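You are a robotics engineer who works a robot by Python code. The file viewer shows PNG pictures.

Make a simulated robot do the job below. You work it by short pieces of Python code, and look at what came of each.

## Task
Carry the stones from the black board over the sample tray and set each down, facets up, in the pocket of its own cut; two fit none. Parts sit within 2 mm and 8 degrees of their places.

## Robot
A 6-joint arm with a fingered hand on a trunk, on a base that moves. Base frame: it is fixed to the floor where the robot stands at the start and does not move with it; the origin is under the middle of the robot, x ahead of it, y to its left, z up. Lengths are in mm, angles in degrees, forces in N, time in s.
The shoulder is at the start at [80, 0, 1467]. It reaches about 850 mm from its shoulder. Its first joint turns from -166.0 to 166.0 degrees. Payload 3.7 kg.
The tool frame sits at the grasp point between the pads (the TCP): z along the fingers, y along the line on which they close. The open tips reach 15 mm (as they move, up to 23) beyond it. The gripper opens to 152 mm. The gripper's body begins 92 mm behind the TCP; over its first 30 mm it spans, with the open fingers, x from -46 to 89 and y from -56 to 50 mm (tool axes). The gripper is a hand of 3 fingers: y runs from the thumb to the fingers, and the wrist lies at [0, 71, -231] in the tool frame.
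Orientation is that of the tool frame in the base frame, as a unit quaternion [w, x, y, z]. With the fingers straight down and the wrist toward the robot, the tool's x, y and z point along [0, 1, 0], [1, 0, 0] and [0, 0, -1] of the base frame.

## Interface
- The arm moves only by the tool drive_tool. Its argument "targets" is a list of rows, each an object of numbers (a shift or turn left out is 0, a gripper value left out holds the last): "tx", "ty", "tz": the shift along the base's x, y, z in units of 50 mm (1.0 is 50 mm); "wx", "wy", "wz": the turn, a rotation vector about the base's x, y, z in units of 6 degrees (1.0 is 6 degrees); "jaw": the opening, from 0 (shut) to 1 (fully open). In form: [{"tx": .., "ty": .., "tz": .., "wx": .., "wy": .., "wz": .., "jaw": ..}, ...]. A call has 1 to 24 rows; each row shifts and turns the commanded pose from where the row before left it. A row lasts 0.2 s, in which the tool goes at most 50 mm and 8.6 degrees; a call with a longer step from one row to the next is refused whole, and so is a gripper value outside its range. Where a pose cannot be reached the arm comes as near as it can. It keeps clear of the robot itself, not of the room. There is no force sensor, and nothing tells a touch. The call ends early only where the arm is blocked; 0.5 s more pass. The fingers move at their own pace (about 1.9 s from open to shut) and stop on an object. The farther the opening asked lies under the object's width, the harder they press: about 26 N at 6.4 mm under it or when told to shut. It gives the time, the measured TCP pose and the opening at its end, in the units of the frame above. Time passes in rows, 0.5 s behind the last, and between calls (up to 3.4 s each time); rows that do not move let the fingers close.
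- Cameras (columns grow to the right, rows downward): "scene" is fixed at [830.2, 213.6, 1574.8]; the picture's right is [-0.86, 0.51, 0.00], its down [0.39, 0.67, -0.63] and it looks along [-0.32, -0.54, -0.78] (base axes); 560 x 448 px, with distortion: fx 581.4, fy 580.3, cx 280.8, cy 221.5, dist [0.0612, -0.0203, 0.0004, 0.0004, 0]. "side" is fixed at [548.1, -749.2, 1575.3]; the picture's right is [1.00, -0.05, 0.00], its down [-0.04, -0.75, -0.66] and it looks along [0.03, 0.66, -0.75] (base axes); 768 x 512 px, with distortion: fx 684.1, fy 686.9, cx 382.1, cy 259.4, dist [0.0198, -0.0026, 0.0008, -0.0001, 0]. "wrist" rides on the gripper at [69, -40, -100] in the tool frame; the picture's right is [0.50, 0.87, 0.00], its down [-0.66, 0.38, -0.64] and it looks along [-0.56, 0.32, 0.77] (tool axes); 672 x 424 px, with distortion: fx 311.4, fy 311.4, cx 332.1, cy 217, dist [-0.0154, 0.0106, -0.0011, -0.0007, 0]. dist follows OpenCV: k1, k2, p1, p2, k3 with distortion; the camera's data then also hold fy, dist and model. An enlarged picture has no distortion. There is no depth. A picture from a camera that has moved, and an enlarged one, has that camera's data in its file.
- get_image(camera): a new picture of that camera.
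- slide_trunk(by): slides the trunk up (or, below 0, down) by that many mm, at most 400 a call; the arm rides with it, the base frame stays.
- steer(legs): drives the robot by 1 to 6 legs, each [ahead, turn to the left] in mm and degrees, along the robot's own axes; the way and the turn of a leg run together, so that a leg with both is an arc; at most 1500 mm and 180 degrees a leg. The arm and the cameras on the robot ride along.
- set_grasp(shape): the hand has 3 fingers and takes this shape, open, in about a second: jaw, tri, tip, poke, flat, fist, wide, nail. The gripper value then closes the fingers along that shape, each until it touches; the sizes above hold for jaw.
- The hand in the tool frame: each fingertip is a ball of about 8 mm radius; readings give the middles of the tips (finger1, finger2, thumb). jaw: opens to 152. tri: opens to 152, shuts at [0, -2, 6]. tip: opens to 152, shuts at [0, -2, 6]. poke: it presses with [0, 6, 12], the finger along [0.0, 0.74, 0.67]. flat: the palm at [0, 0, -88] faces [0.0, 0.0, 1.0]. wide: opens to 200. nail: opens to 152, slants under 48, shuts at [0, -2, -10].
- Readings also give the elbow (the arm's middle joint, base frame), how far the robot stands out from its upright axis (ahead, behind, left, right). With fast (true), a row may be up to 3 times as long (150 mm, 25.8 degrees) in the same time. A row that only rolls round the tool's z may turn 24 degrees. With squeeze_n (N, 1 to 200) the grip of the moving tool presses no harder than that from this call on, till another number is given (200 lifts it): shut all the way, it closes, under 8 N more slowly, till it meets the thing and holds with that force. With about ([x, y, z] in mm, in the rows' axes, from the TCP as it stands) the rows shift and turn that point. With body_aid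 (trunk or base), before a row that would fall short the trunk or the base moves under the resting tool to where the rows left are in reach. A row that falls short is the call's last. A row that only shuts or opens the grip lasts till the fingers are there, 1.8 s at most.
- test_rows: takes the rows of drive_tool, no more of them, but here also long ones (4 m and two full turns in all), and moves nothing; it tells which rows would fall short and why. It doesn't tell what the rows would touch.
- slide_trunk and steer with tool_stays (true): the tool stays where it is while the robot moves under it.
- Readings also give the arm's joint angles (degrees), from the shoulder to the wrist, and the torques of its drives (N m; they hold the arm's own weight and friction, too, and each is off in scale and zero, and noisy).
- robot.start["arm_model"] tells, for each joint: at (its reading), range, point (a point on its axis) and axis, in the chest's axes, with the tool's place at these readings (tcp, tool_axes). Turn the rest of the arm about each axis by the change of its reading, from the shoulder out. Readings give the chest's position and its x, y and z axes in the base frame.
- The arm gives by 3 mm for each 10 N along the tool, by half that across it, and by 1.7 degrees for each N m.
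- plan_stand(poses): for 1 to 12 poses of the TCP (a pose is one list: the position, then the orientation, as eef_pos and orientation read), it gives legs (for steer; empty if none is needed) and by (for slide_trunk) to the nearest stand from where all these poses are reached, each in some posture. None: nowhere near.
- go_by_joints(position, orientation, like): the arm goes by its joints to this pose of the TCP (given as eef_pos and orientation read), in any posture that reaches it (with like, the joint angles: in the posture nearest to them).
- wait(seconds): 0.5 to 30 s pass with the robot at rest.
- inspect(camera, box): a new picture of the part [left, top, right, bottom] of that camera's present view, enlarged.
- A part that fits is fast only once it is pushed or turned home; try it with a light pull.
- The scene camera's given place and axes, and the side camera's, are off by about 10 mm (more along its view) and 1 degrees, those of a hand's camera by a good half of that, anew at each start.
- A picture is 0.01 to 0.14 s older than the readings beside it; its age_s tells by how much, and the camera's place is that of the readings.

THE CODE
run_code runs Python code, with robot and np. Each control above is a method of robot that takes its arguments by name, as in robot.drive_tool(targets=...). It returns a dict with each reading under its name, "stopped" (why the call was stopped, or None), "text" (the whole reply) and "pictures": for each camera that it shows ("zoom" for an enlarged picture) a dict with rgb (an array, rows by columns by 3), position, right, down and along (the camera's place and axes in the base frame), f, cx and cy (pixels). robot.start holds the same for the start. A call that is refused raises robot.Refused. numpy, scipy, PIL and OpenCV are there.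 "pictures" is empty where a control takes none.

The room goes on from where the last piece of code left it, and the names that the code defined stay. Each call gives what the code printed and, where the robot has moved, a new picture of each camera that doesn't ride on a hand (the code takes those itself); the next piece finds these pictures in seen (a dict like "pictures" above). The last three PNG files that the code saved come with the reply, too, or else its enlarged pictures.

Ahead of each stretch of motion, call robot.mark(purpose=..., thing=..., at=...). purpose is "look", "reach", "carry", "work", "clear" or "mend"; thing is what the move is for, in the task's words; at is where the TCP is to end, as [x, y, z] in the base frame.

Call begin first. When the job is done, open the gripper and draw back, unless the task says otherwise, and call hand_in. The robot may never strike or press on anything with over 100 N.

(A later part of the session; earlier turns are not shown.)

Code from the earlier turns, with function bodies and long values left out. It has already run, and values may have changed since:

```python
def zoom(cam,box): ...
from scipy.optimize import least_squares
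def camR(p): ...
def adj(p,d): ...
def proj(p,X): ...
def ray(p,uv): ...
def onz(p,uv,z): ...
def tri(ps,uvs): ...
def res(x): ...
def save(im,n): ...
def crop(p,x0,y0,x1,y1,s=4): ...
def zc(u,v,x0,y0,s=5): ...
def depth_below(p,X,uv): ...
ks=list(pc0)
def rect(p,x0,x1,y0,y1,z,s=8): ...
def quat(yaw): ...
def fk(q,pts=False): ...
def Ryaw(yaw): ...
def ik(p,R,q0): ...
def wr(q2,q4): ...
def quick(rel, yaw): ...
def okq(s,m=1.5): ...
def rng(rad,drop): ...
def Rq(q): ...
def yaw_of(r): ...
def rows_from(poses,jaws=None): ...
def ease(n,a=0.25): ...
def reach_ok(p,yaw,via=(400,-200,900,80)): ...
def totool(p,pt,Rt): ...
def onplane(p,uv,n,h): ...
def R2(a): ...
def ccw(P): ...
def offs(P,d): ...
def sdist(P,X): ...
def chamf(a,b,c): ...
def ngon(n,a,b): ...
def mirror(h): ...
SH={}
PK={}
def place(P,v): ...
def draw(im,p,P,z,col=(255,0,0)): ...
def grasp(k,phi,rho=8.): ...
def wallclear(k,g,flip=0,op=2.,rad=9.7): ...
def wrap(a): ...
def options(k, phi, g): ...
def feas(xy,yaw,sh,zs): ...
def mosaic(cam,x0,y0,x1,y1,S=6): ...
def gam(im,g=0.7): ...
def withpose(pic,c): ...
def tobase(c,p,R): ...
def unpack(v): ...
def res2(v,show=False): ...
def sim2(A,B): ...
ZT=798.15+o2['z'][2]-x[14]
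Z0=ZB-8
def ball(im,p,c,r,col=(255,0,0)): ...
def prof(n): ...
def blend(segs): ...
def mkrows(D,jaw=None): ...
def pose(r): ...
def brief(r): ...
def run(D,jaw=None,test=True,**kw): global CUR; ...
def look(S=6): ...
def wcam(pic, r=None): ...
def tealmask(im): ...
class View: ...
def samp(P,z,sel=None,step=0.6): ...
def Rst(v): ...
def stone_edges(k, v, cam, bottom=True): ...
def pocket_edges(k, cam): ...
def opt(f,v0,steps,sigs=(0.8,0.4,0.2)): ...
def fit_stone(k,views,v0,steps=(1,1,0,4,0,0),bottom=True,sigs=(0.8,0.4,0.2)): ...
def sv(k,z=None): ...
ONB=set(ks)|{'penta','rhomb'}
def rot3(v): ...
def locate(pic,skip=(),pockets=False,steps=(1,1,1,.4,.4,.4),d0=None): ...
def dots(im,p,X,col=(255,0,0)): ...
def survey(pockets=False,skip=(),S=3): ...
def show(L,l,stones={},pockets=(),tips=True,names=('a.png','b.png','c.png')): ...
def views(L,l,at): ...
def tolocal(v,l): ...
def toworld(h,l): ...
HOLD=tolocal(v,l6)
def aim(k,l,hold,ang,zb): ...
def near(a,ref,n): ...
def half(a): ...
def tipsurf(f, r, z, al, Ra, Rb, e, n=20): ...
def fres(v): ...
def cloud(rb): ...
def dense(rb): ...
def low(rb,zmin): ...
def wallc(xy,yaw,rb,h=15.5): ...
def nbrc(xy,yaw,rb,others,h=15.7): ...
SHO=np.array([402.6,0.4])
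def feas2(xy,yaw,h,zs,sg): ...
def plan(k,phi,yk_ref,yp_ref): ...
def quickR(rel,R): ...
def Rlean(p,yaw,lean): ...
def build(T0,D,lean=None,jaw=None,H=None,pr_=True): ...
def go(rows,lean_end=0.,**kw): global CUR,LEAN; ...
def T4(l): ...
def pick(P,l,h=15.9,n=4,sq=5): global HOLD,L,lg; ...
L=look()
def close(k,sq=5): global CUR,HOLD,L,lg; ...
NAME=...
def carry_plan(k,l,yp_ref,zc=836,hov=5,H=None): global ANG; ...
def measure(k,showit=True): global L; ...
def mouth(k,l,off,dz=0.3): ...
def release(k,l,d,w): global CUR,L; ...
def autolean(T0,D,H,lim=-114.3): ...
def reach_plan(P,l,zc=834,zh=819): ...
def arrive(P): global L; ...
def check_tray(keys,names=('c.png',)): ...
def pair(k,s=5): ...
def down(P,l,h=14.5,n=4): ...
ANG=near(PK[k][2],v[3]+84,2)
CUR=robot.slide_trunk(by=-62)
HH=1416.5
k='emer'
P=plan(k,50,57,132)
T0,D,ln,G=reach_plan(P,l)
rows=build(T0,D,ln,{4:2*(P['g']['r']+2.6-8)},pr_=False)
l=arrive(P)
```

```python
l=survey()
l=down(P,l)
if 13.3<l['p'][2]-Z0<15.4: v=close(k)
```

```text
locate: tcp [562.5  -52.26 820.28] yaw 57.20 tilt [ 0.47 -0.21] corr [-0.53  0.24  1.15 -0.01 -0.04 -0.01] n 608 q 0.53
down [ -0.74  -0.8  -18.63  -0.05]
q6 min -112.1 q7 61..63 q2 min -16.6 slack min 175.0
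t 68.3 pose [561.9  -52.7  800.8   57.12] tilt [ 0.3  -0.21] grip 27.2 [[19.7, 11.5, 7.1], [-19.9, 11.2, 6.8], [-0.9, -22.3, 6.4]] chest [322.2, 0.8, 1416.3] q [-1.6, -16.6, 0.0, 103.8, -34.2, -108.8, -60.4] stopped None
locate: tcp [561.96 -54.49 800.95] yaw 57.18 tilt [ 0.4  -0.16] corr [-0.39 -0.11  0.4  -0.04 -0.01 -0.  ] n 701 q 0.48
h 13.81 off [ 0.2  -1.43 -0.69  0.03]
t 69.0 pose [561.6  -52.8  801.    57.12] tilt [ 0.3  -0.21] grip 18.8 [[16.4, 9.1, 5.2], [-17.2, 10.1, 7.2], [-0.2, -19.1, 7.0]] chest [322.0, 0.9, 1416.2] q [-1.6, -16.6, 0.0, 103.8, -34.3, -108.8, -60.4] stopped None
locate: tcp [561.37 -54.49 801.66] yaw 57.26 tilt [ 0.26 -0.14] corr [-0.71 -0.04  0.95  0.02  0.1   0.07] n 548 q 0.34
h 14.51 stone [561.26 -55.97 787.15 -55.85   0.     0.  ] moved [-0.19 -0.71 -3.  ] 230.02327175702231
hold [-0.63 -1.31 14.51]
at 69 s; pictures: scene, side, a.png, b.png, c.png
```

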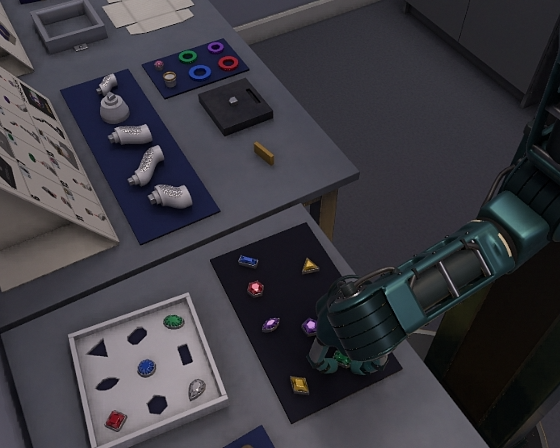

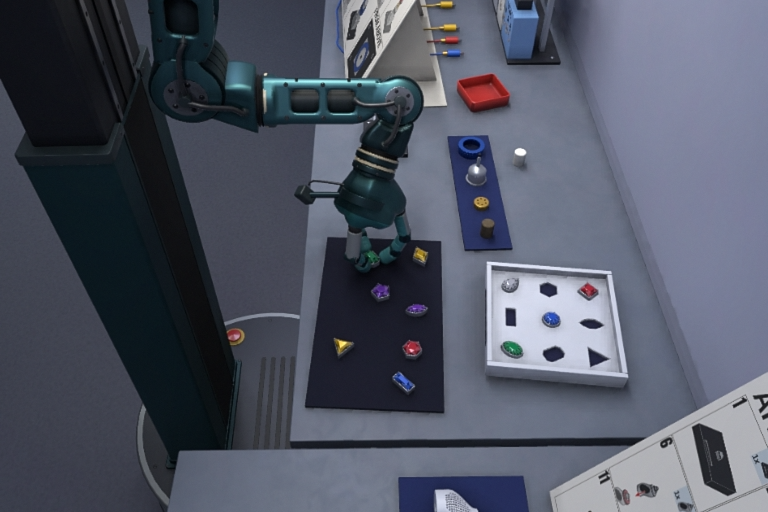

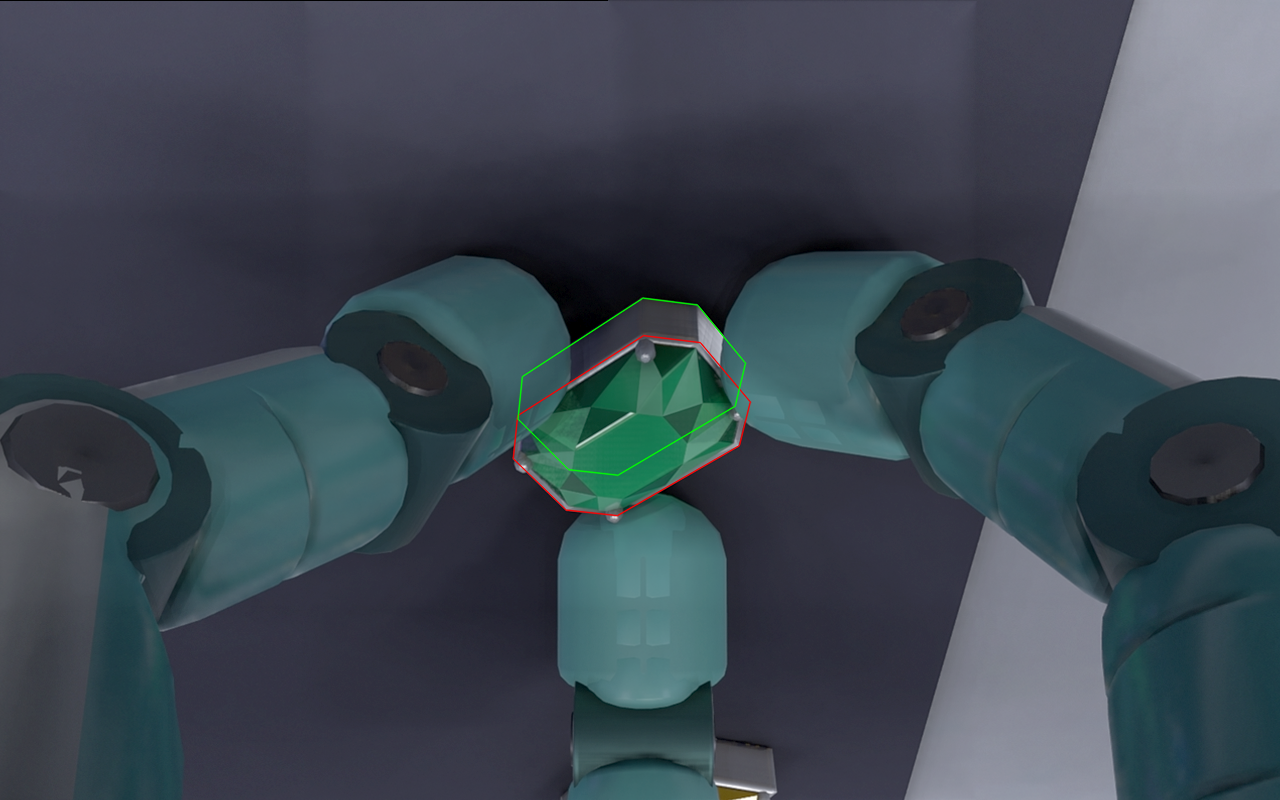

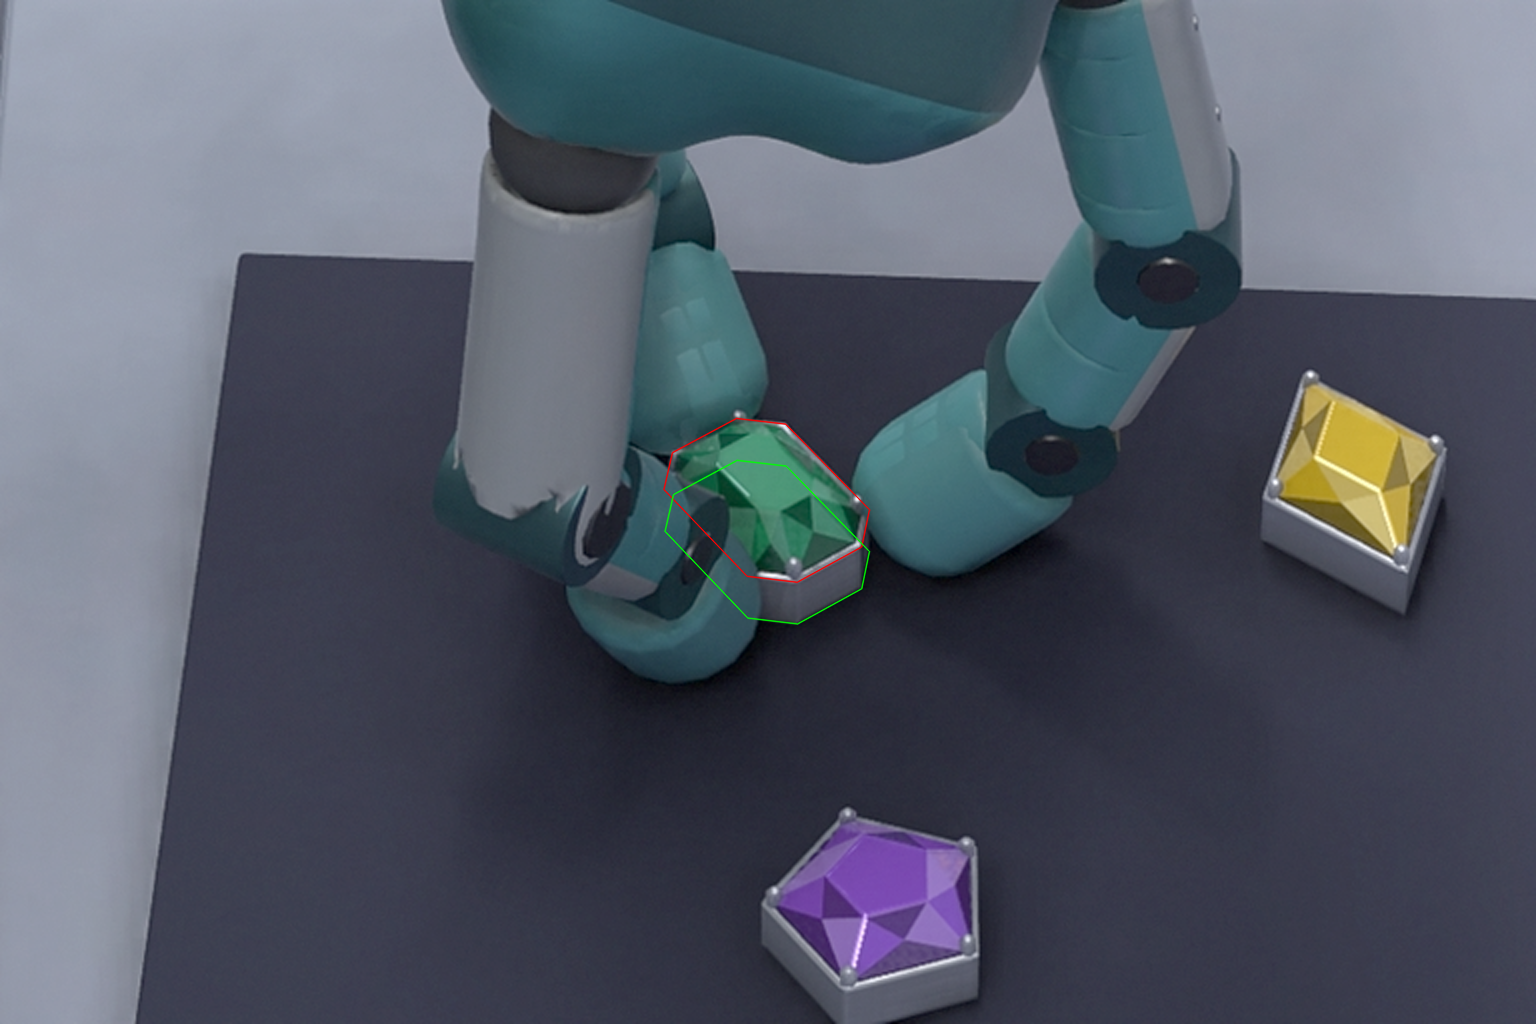

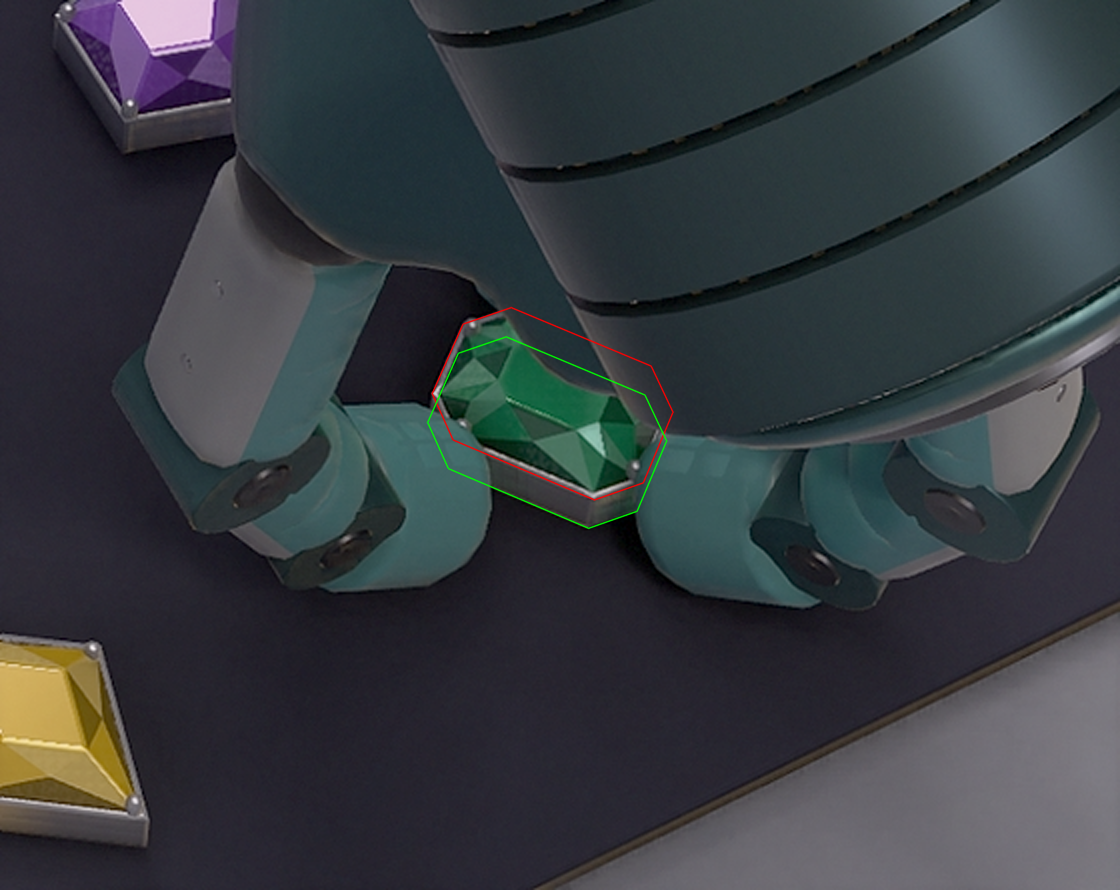

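```python
T0,D,ln,G=carry_plan(k,lg,132); rows=build(T0,D,ln,pr_=False); print(ln.round(1)); assert ln[0]<0.5
ONB.discard(k); robot.mark(purpose='carry',thing=NAME[k],at=[float(G[0]),float(G[1]),812.]); go(rows,ln[-1]); l,v0,v,vw=measure(k)
```

```text
goal [ 800.77 -239.28  817.16  135.28] wall [ 7.08 37.49  3.7 ] lean max 0.0 end 0.0 17
q6 min -111.0 q7 61..159 q2 min -16.7 slack min 65.6
[0. 0. 0. 0. 0. 0. 0. 0. 0. 0. 0. 0. 0. 0. 0. 0. 0.]
t 72.7 pose [ 801.4  -239.8   817.    135.18] tilt [ 0.15 -0.06] grip 19.7 [[16.4, 9.0, 5.2], [-16.1, 9.8, 5.6], [0.0, -18.1, 6.2]] chest [322.7, 0.5, 1416.2] q [28.7, 17.7, 0.0, 67.8, -14.1, -47.3, -157.7] stopped None
locate: tcp [ 800.82 -238.86  815.61] yaw 135.21 tilt [-0.01  0.01] corr [-0.32  0.4   0.19  0.04  0.21  0.12] n 1069 q 0.68
off pocket: by hold [ 0.    0.37  3.45 -0.07] by 3 cams [ 0.18  0.27  4.4  -0.84] wrist [ 0.32  0.84  3.45 -0.87] tilt [-0.21  0.21]
at 73 s; pictures: scene, side, a.png, b.png, c.png
```

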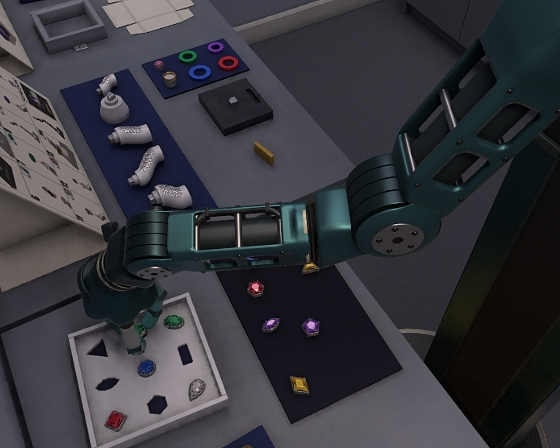

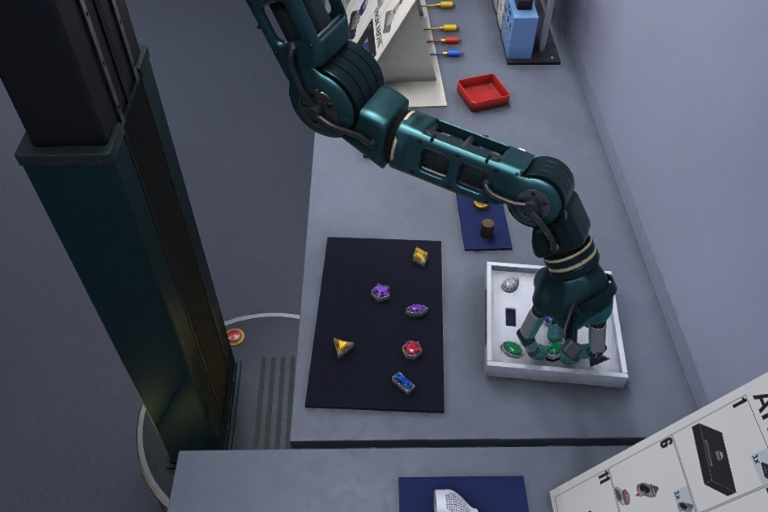

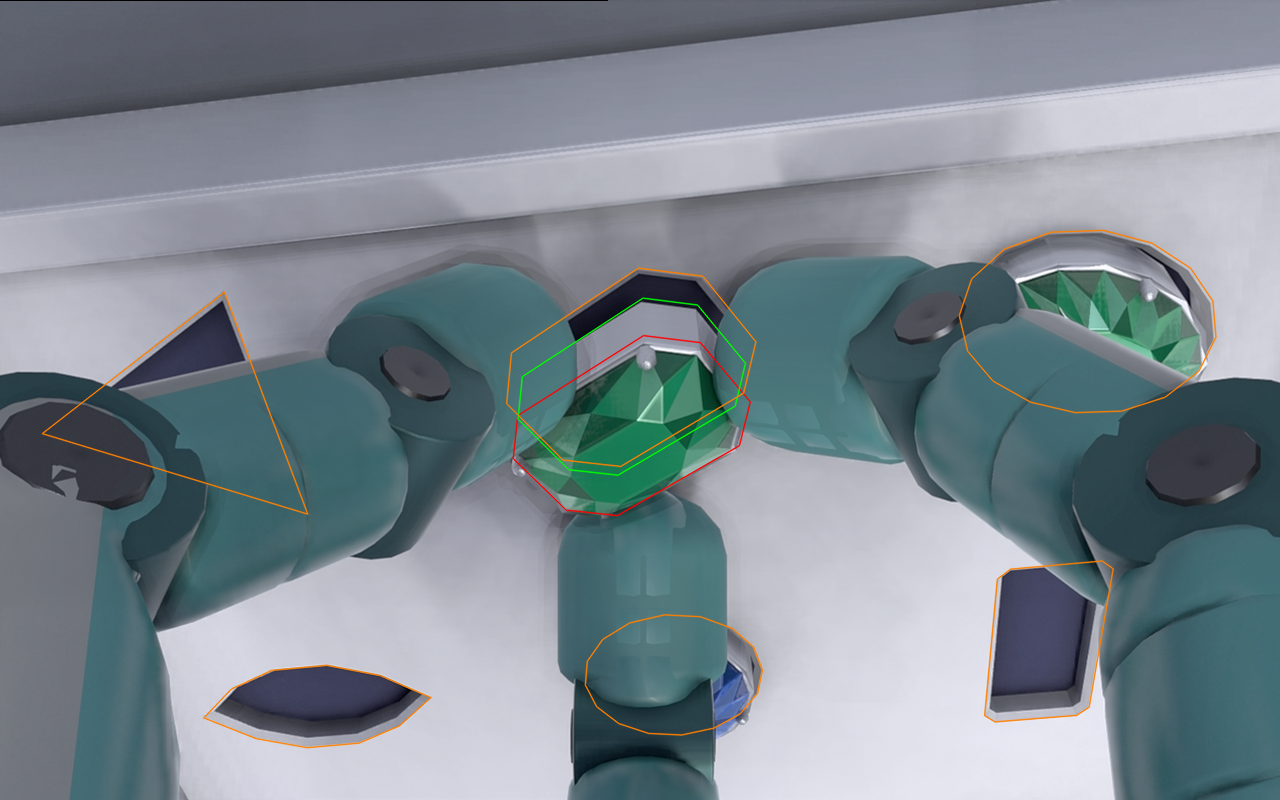

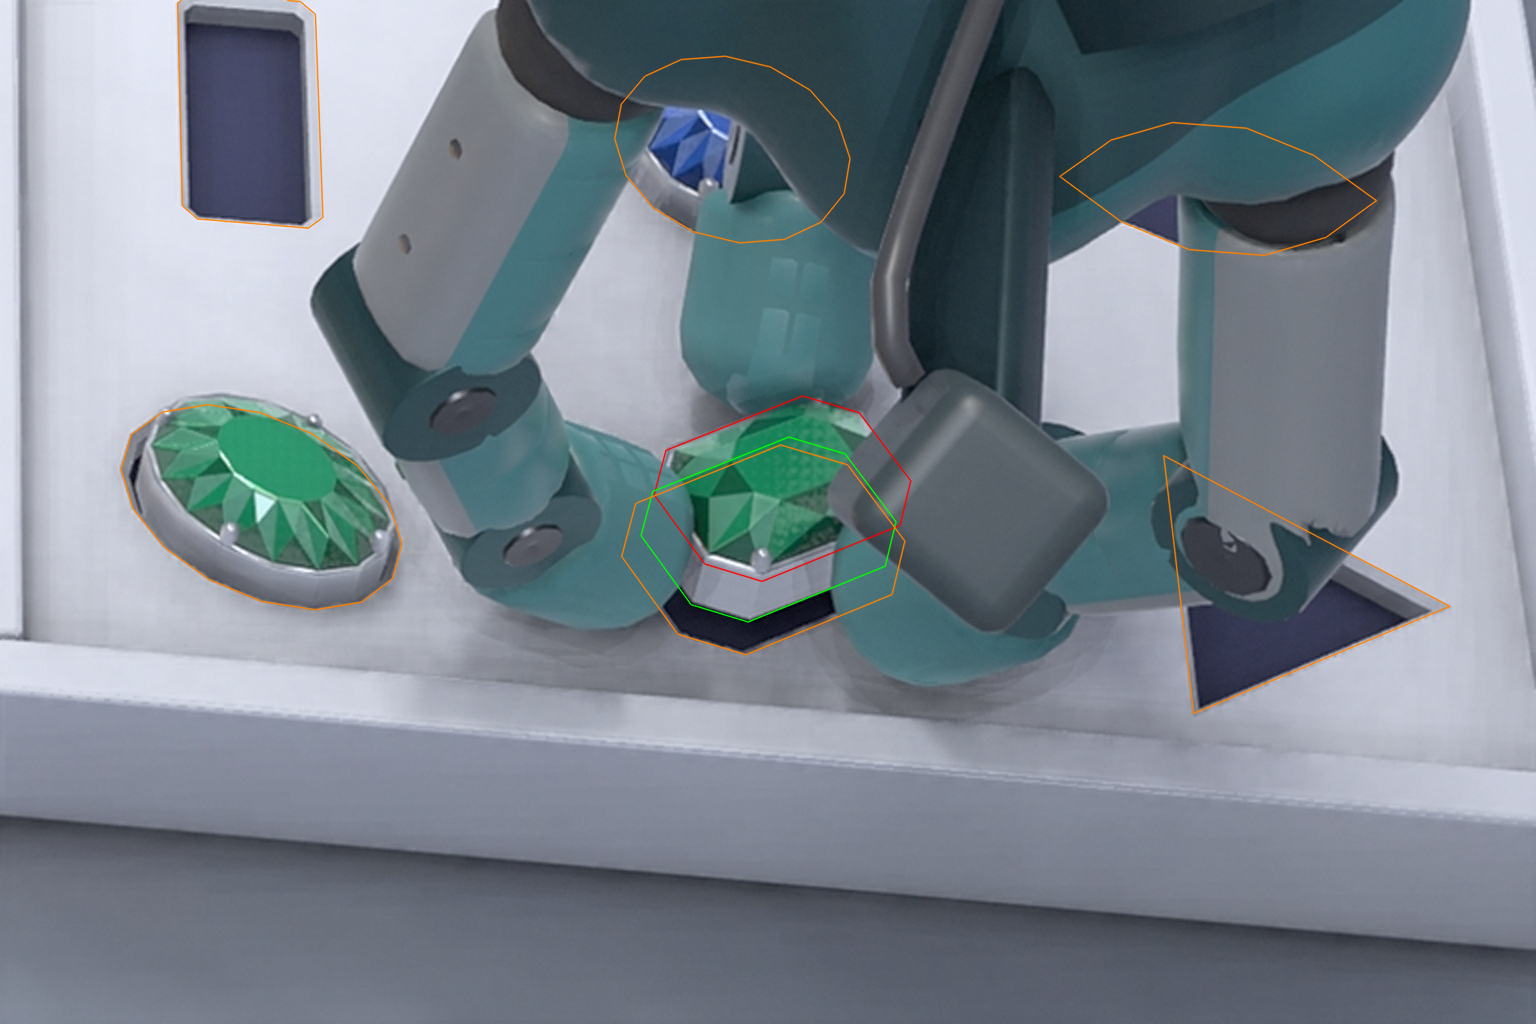

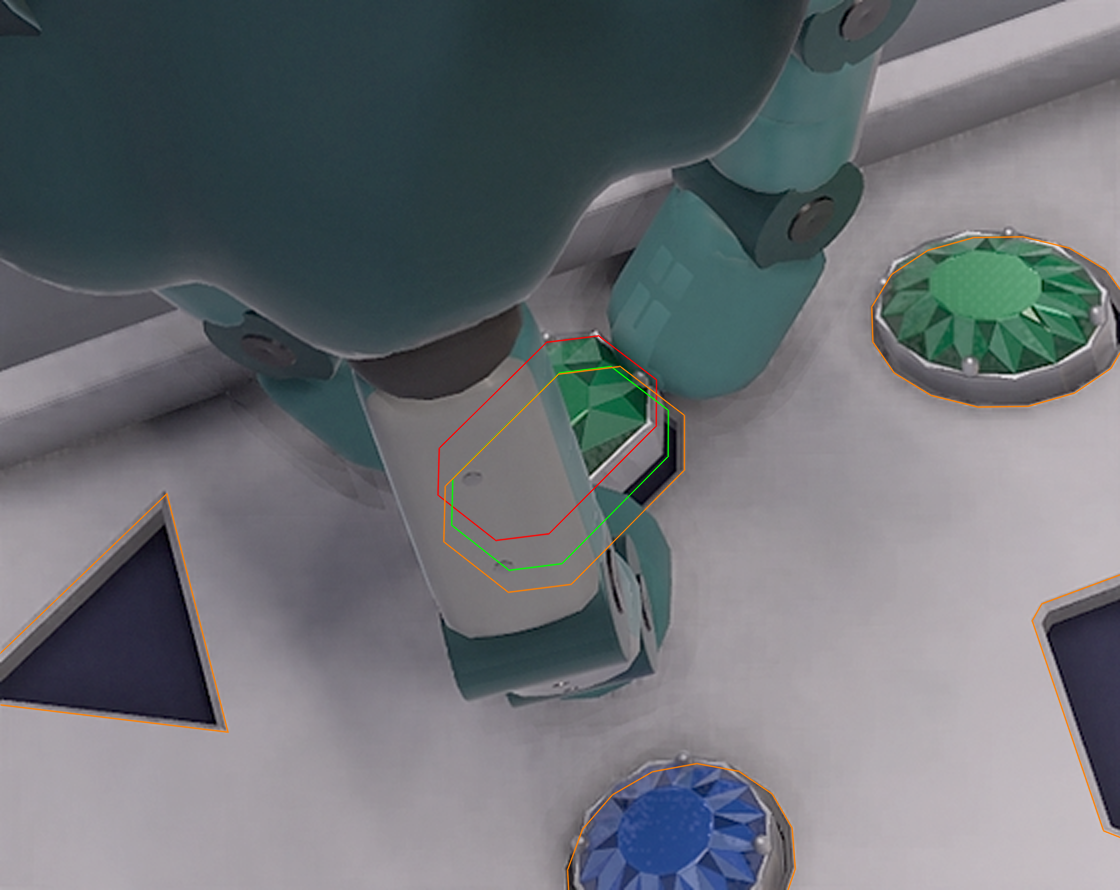

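```python
VV=views(L,l,v0[:3]);tg=np.r_[PK[k][:2],ZT,ANG,0,0]
for bt in (True,False):
    vt,s=fit_stone(k,VV,v0,(1,1,1,4,4,4),bottom=bt,sigs=(.6,.4,.25));print(bt,vt-tg,s)
vt,s=fit_stone(k,VV,v0,(1,1,1,4,4,4),bottom=True,sigs=(.6,.4,.25))
show(L,l,{k:vt},ks,tips=False)
```

```text
True [-0.14 -0.54  3.34  1.41 -7.52  4.35] 163.14921477433134
False [  0.08  -2.19   4.34  -1.82 -10.51  -0.47] 109.78591412922982
at 73 s; pictures: a.png, b.png, c.png
```

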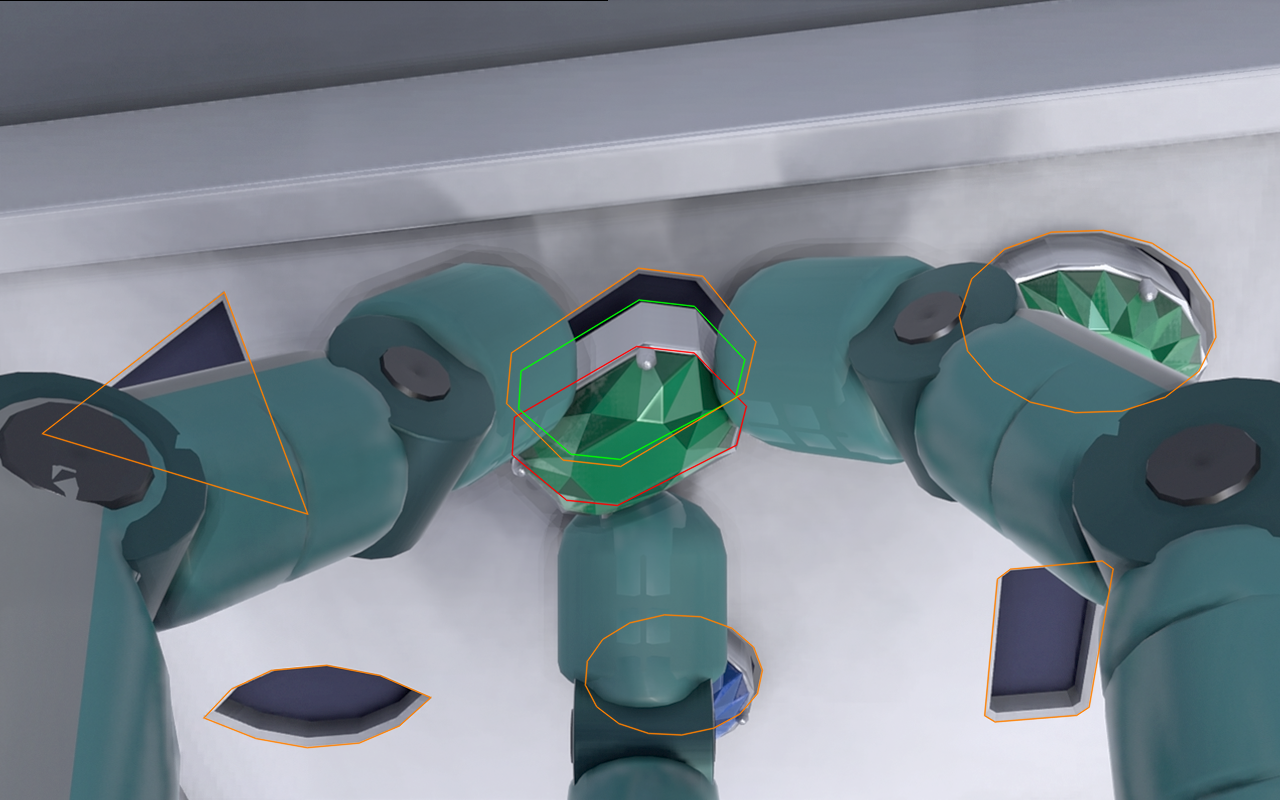

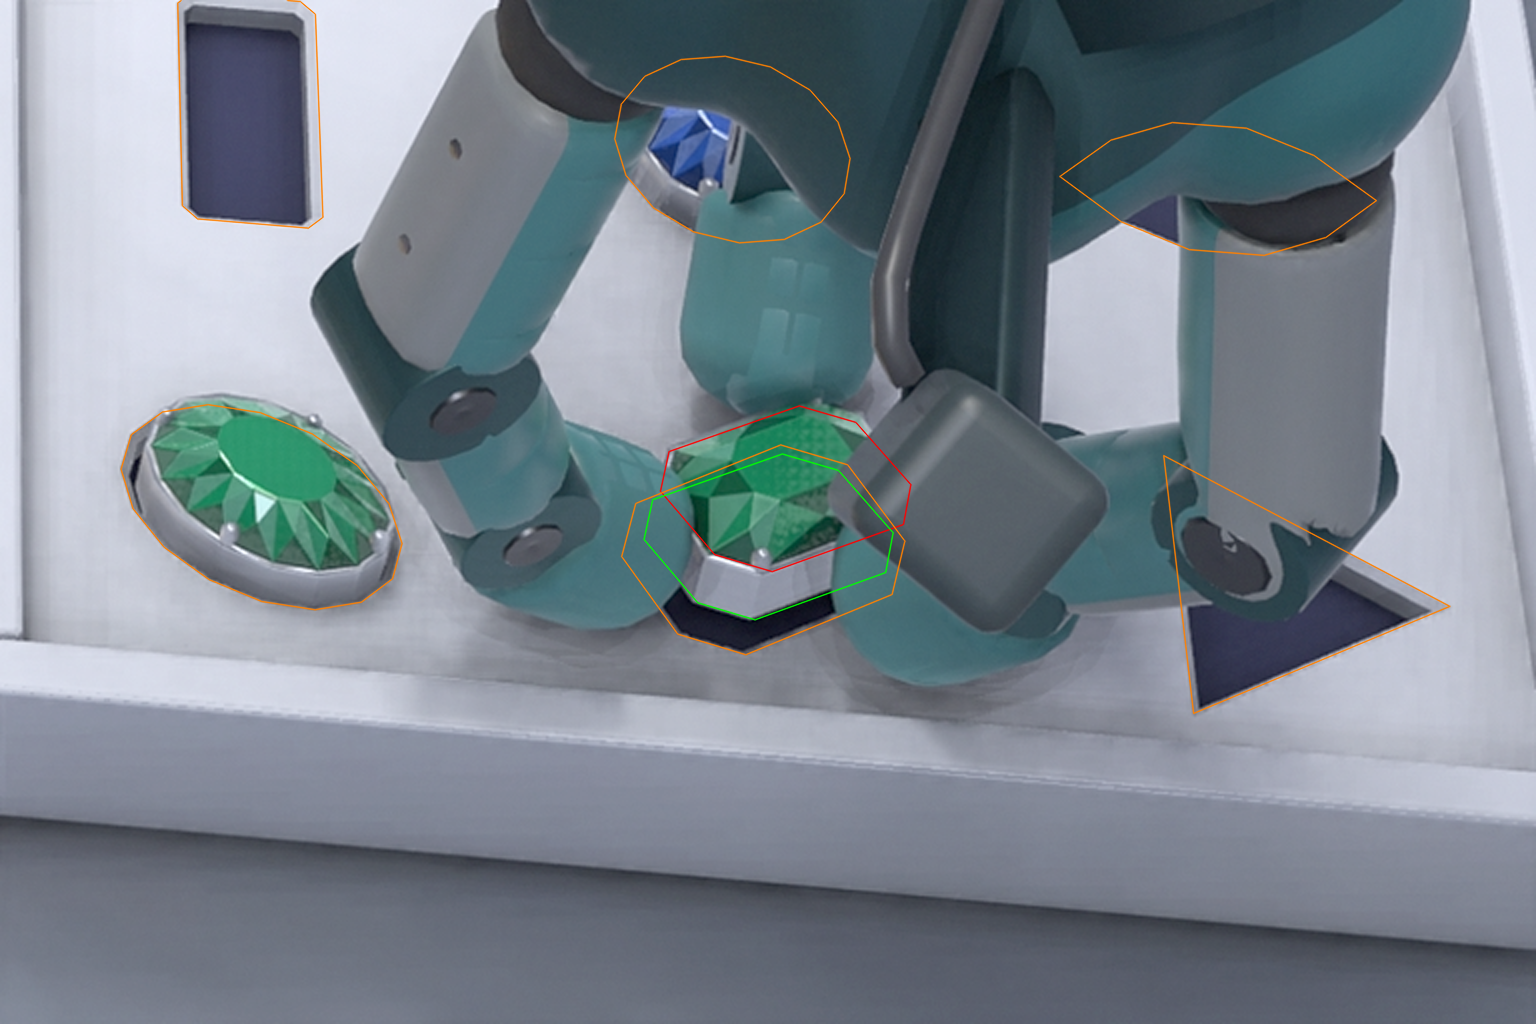

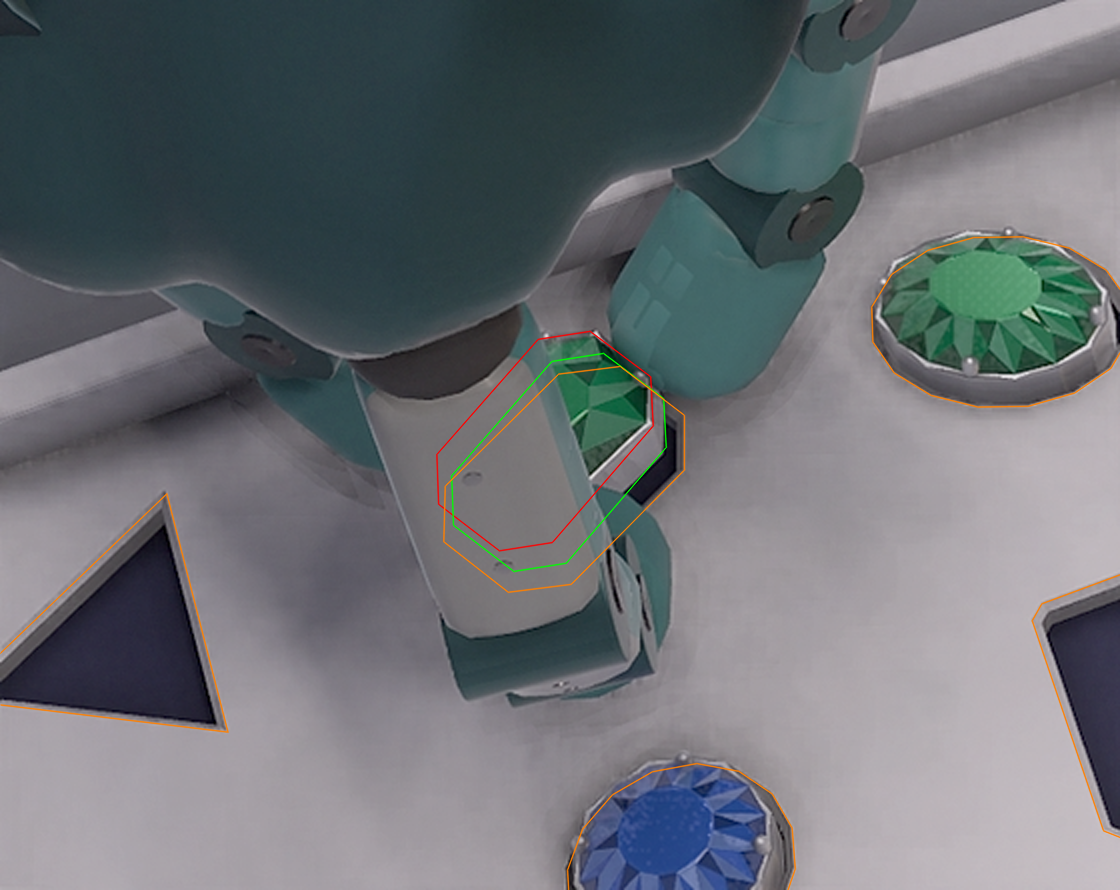

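```python
print(L['wrist']['rgb'].shape, lg['M']['rgb'].shape,l['M']['rgb'].shape)
def cr(p,X,r=110,s=4):
    u=np.round(proj(p,X)[0]).astype(int)-r;q=dict(p);q['rgb']=crop(p,u[0],u[1],u[0]+2*r,u[1]+2*r,s);q['f']=p['f']*s;q['cx']=(p['cx']-u[0]+.5)*s-.5;q['cy']=(p['cy']-u[1]+.5)*s-.5;return q
a=cr(withpose(lg['M'],lg['cam']),toworld(HOLD,lg)[:3]+[0,0,5],100,4);b=cr(withpose(l['M'],l['cam']),v0[:3]+[0,0,5],100,4)
save(np.hstack([gam(a['rgb']),gam(b['rgb'])]),'a.png')
w=cr(withpose(L['wrist'],l['cam']),v0[:3]+[0,0,5],150,4) if L['wrist']['rgb'].shape[1]>1000 else cr(withpose(L['wrist'],l['cam']),v0[:3]+[0,0,5],75,8)
s_=cr(L['side'],v0[:3]+[0,0,5],80,6);c_=cr(L['scene'],v0[:3]+[0,0,5],80,6)
save(np.hstack([gam(s_['rgb']),gam(c_['rgb'])]),'b.png')
```

```text
(800, 1280, 3) (1272, 2016, 3) (1272, 2016, 3)
at 73 s; pictures: a.png, b.png
```

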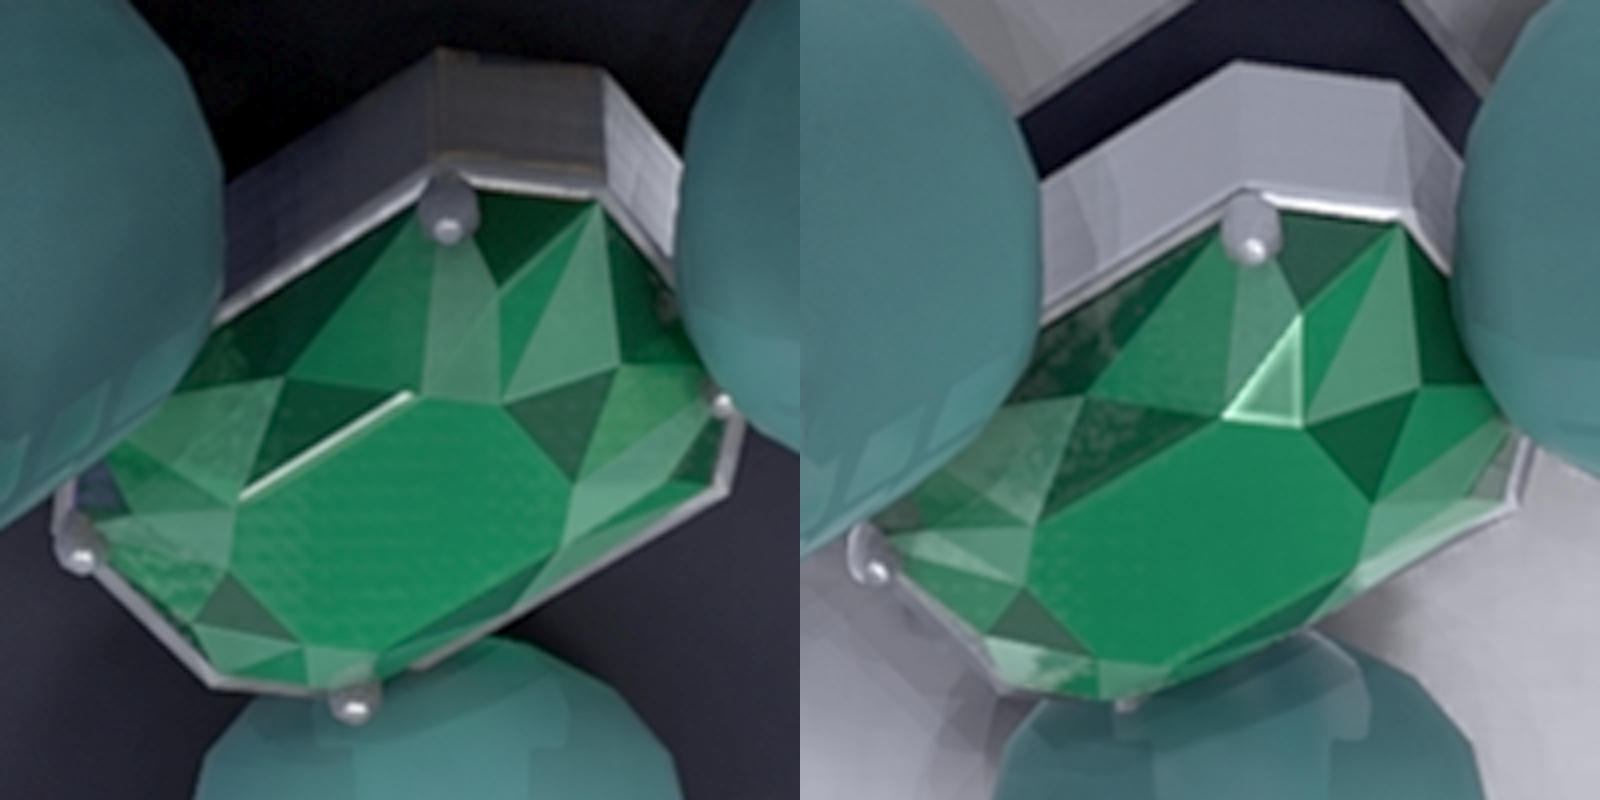

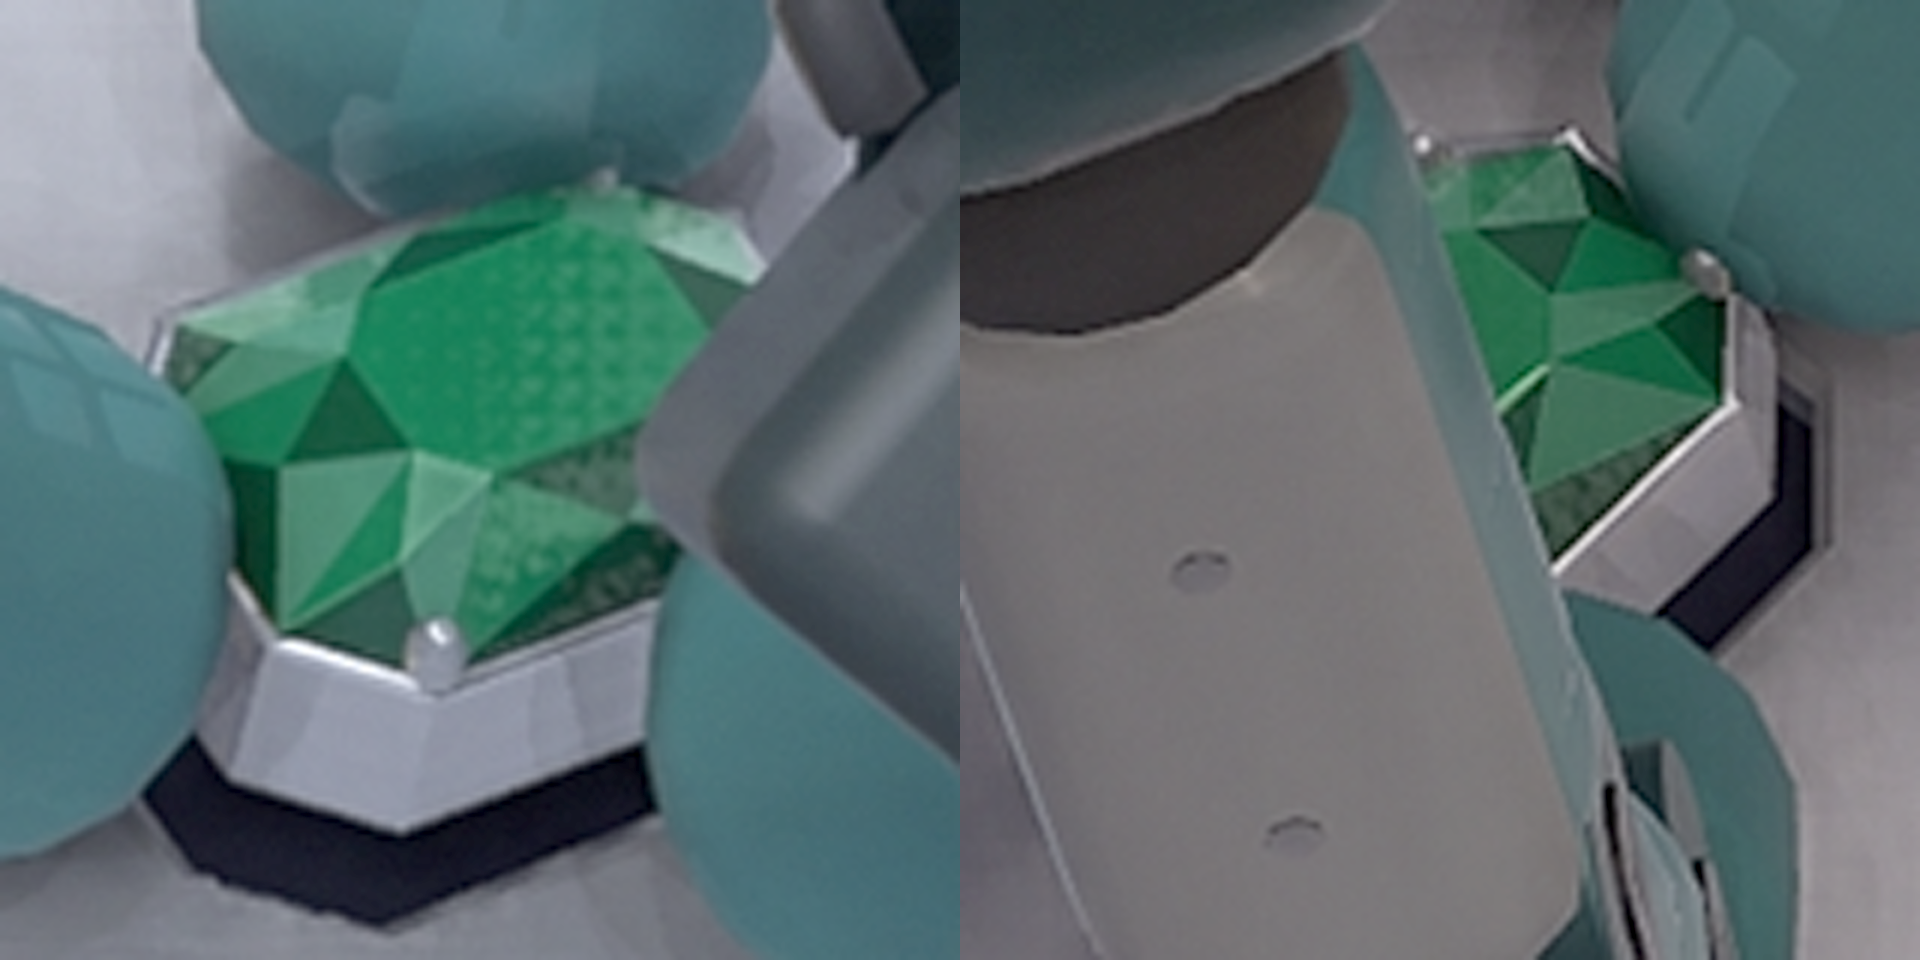

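```python
def cornerfit(k,v0,obs,sig=None):
    V3=np.vstack([np.c_[SH[k],np.full(len(SH[k]),h)] for h in (0,8)]);W=V3@Rst(v0).T+v0[:3];items=[]
    for p,uv,top in obs:
        idx=np.where((V3[:,2]>1)==bool(top))[0];u=proj(p,W[idx]);j=idx[np.argmin(np.linalg.norm(u-uv,axis=1))];sc=p['f']/np.linalg.norm(W[j]-p['position']);items.append((p,np.array(uv,float),j,sc))
    def r(v): Wv=V3@Rst(v).T+v[:3];return np.concatenate([(proj(p,Wv[j])[0]-uv)/sc for p,uv,j,sc in items])
    s=least_squares(r,v0);print('idx',[i[2] for i in items],'res',s.fun.round(2));return s.x
obs=[(b,(440,60),0),(b,(600,84),0),(b,(442,182),1),(b,(606,208),1),(b,(716,508),1),(b,(195,690),1),
     (s_,(405,833),0),(s_,(226,779),0),(s_,(432,700),1),(s_,(270,648),1),(s_,(160,318),1),(c_,(612,128),1),(c_,(780,405),1),(c_,(815,500),0)]
vt=cornerfit(k,v0,obs);print(vt-tg)
vg=toworld(HOLD,lg);print(cornerfit(k,vg,[(a,(438,47),0),(a,(603,68),0),(a,(438,160),1),(a,(605,180),1),(a,(728,495),1),(a,(210,690),1),(a,(50,545),1)])-vg)
Wb=np.c_[SH[k],np.zeros(len(SH[k]))]@Rst(vt).T+vt[:3];print(np.c_[Wb[:,:2]-place(SH[k],np.r_[PK[k][:2],ANG]),Wb[:,2]-ZT].round(2))
```

```text
idx [np.int64(5), np.int64(4), np.int64(13), np.int64(12), np.int64(10), np.int64(8), np.int64(5), np.int64(4), np.int64(13), np.int64(12), np.int64(10), np.int64(12), np.int64(10), np.int64(2)] res [-0.02 -0.05  0.14 -0.1   0.05 -0.14  0.32 -0.25  0.24 -0.08 -0.01 -0.05 -0.05 -0.15  0.26 -0.14  0.44  0.05  0.05 -0.03  0.11 -0.18  0.11  0.06
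  0.03  0.23 -0.06 -0.13]
[ 0.27 -0.16  4.36 -1.48 -2.06  0.02]
idx [np.int64(5), np.int64(4), np.int64(13), np.int64(12), np.int64(10), np.int64(8), np.int64(15)] res [-0.09  0.1  -0.09  0.03 -0.07  0.03  0.14  0.03  0.14 -0.06  0.03  0.14 -0.05 -0.27]
[-0.47 -0.04  0.89  0.68  0.13 -0.58]
[[ 0.52 -0.44  4.02]
 [ 0.59 -0.29  3.93]
 [ 0.42  0.15  4.16]
 [ 0.26  0.22  4.37]
 [ 0.02  0.13  4.71]
 [-0.04 -0.02  4.8 ]
 [ 0.13 -0.46  4.56]
 [ 0.28 -0.53  4.36]]
at 73 s; pictures: none, as the robot has not moved
```

```python
l,v0,v,vw=mouth(k,l,[0.2,0.05,3.2,-1.0],dz=0.3)
```

```text
move [-0.2  -0.05 -2.9   1.  ]
q6 min -47.0 q7 158..159 q2 min 17.9 slack min 63.0
t 73.6 pose [ 801.6 -238.7  812.6  135.9] tilt [ 0.19 -0.17] grip 19.7 [[16.4, 9.0, 5.2], [-16.1, 9.8, 5.6], [0.0, -18.1, 6.2]] chest [322.3, 0.8, 1416.2] q [28.9, 17.8, 0.0, 66.8, -13.5, -46.2, -158.7] stopped None
locate: tcp [ 800.96 -238.76  812.  ] yaw 136.00 tilt [ 0.1 -0. ] corr [0.14 0.77 1.42 0.   0.15 0.1 ] n 1059 q 0.66
off pocket: by hold [ 0.18  0.48 -0.16  0.72] by 3 cams [ 0.48  0.21  0.99 -0.7 ] wrist [ 0.61  0.89 -0.16 -1.44] tilt [-0.23  0.1 ]
moved [ 0.14  0.1  -3.62  0.79]
at 74 s; pictures: scene, side, a.png, b.png, c.png
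```

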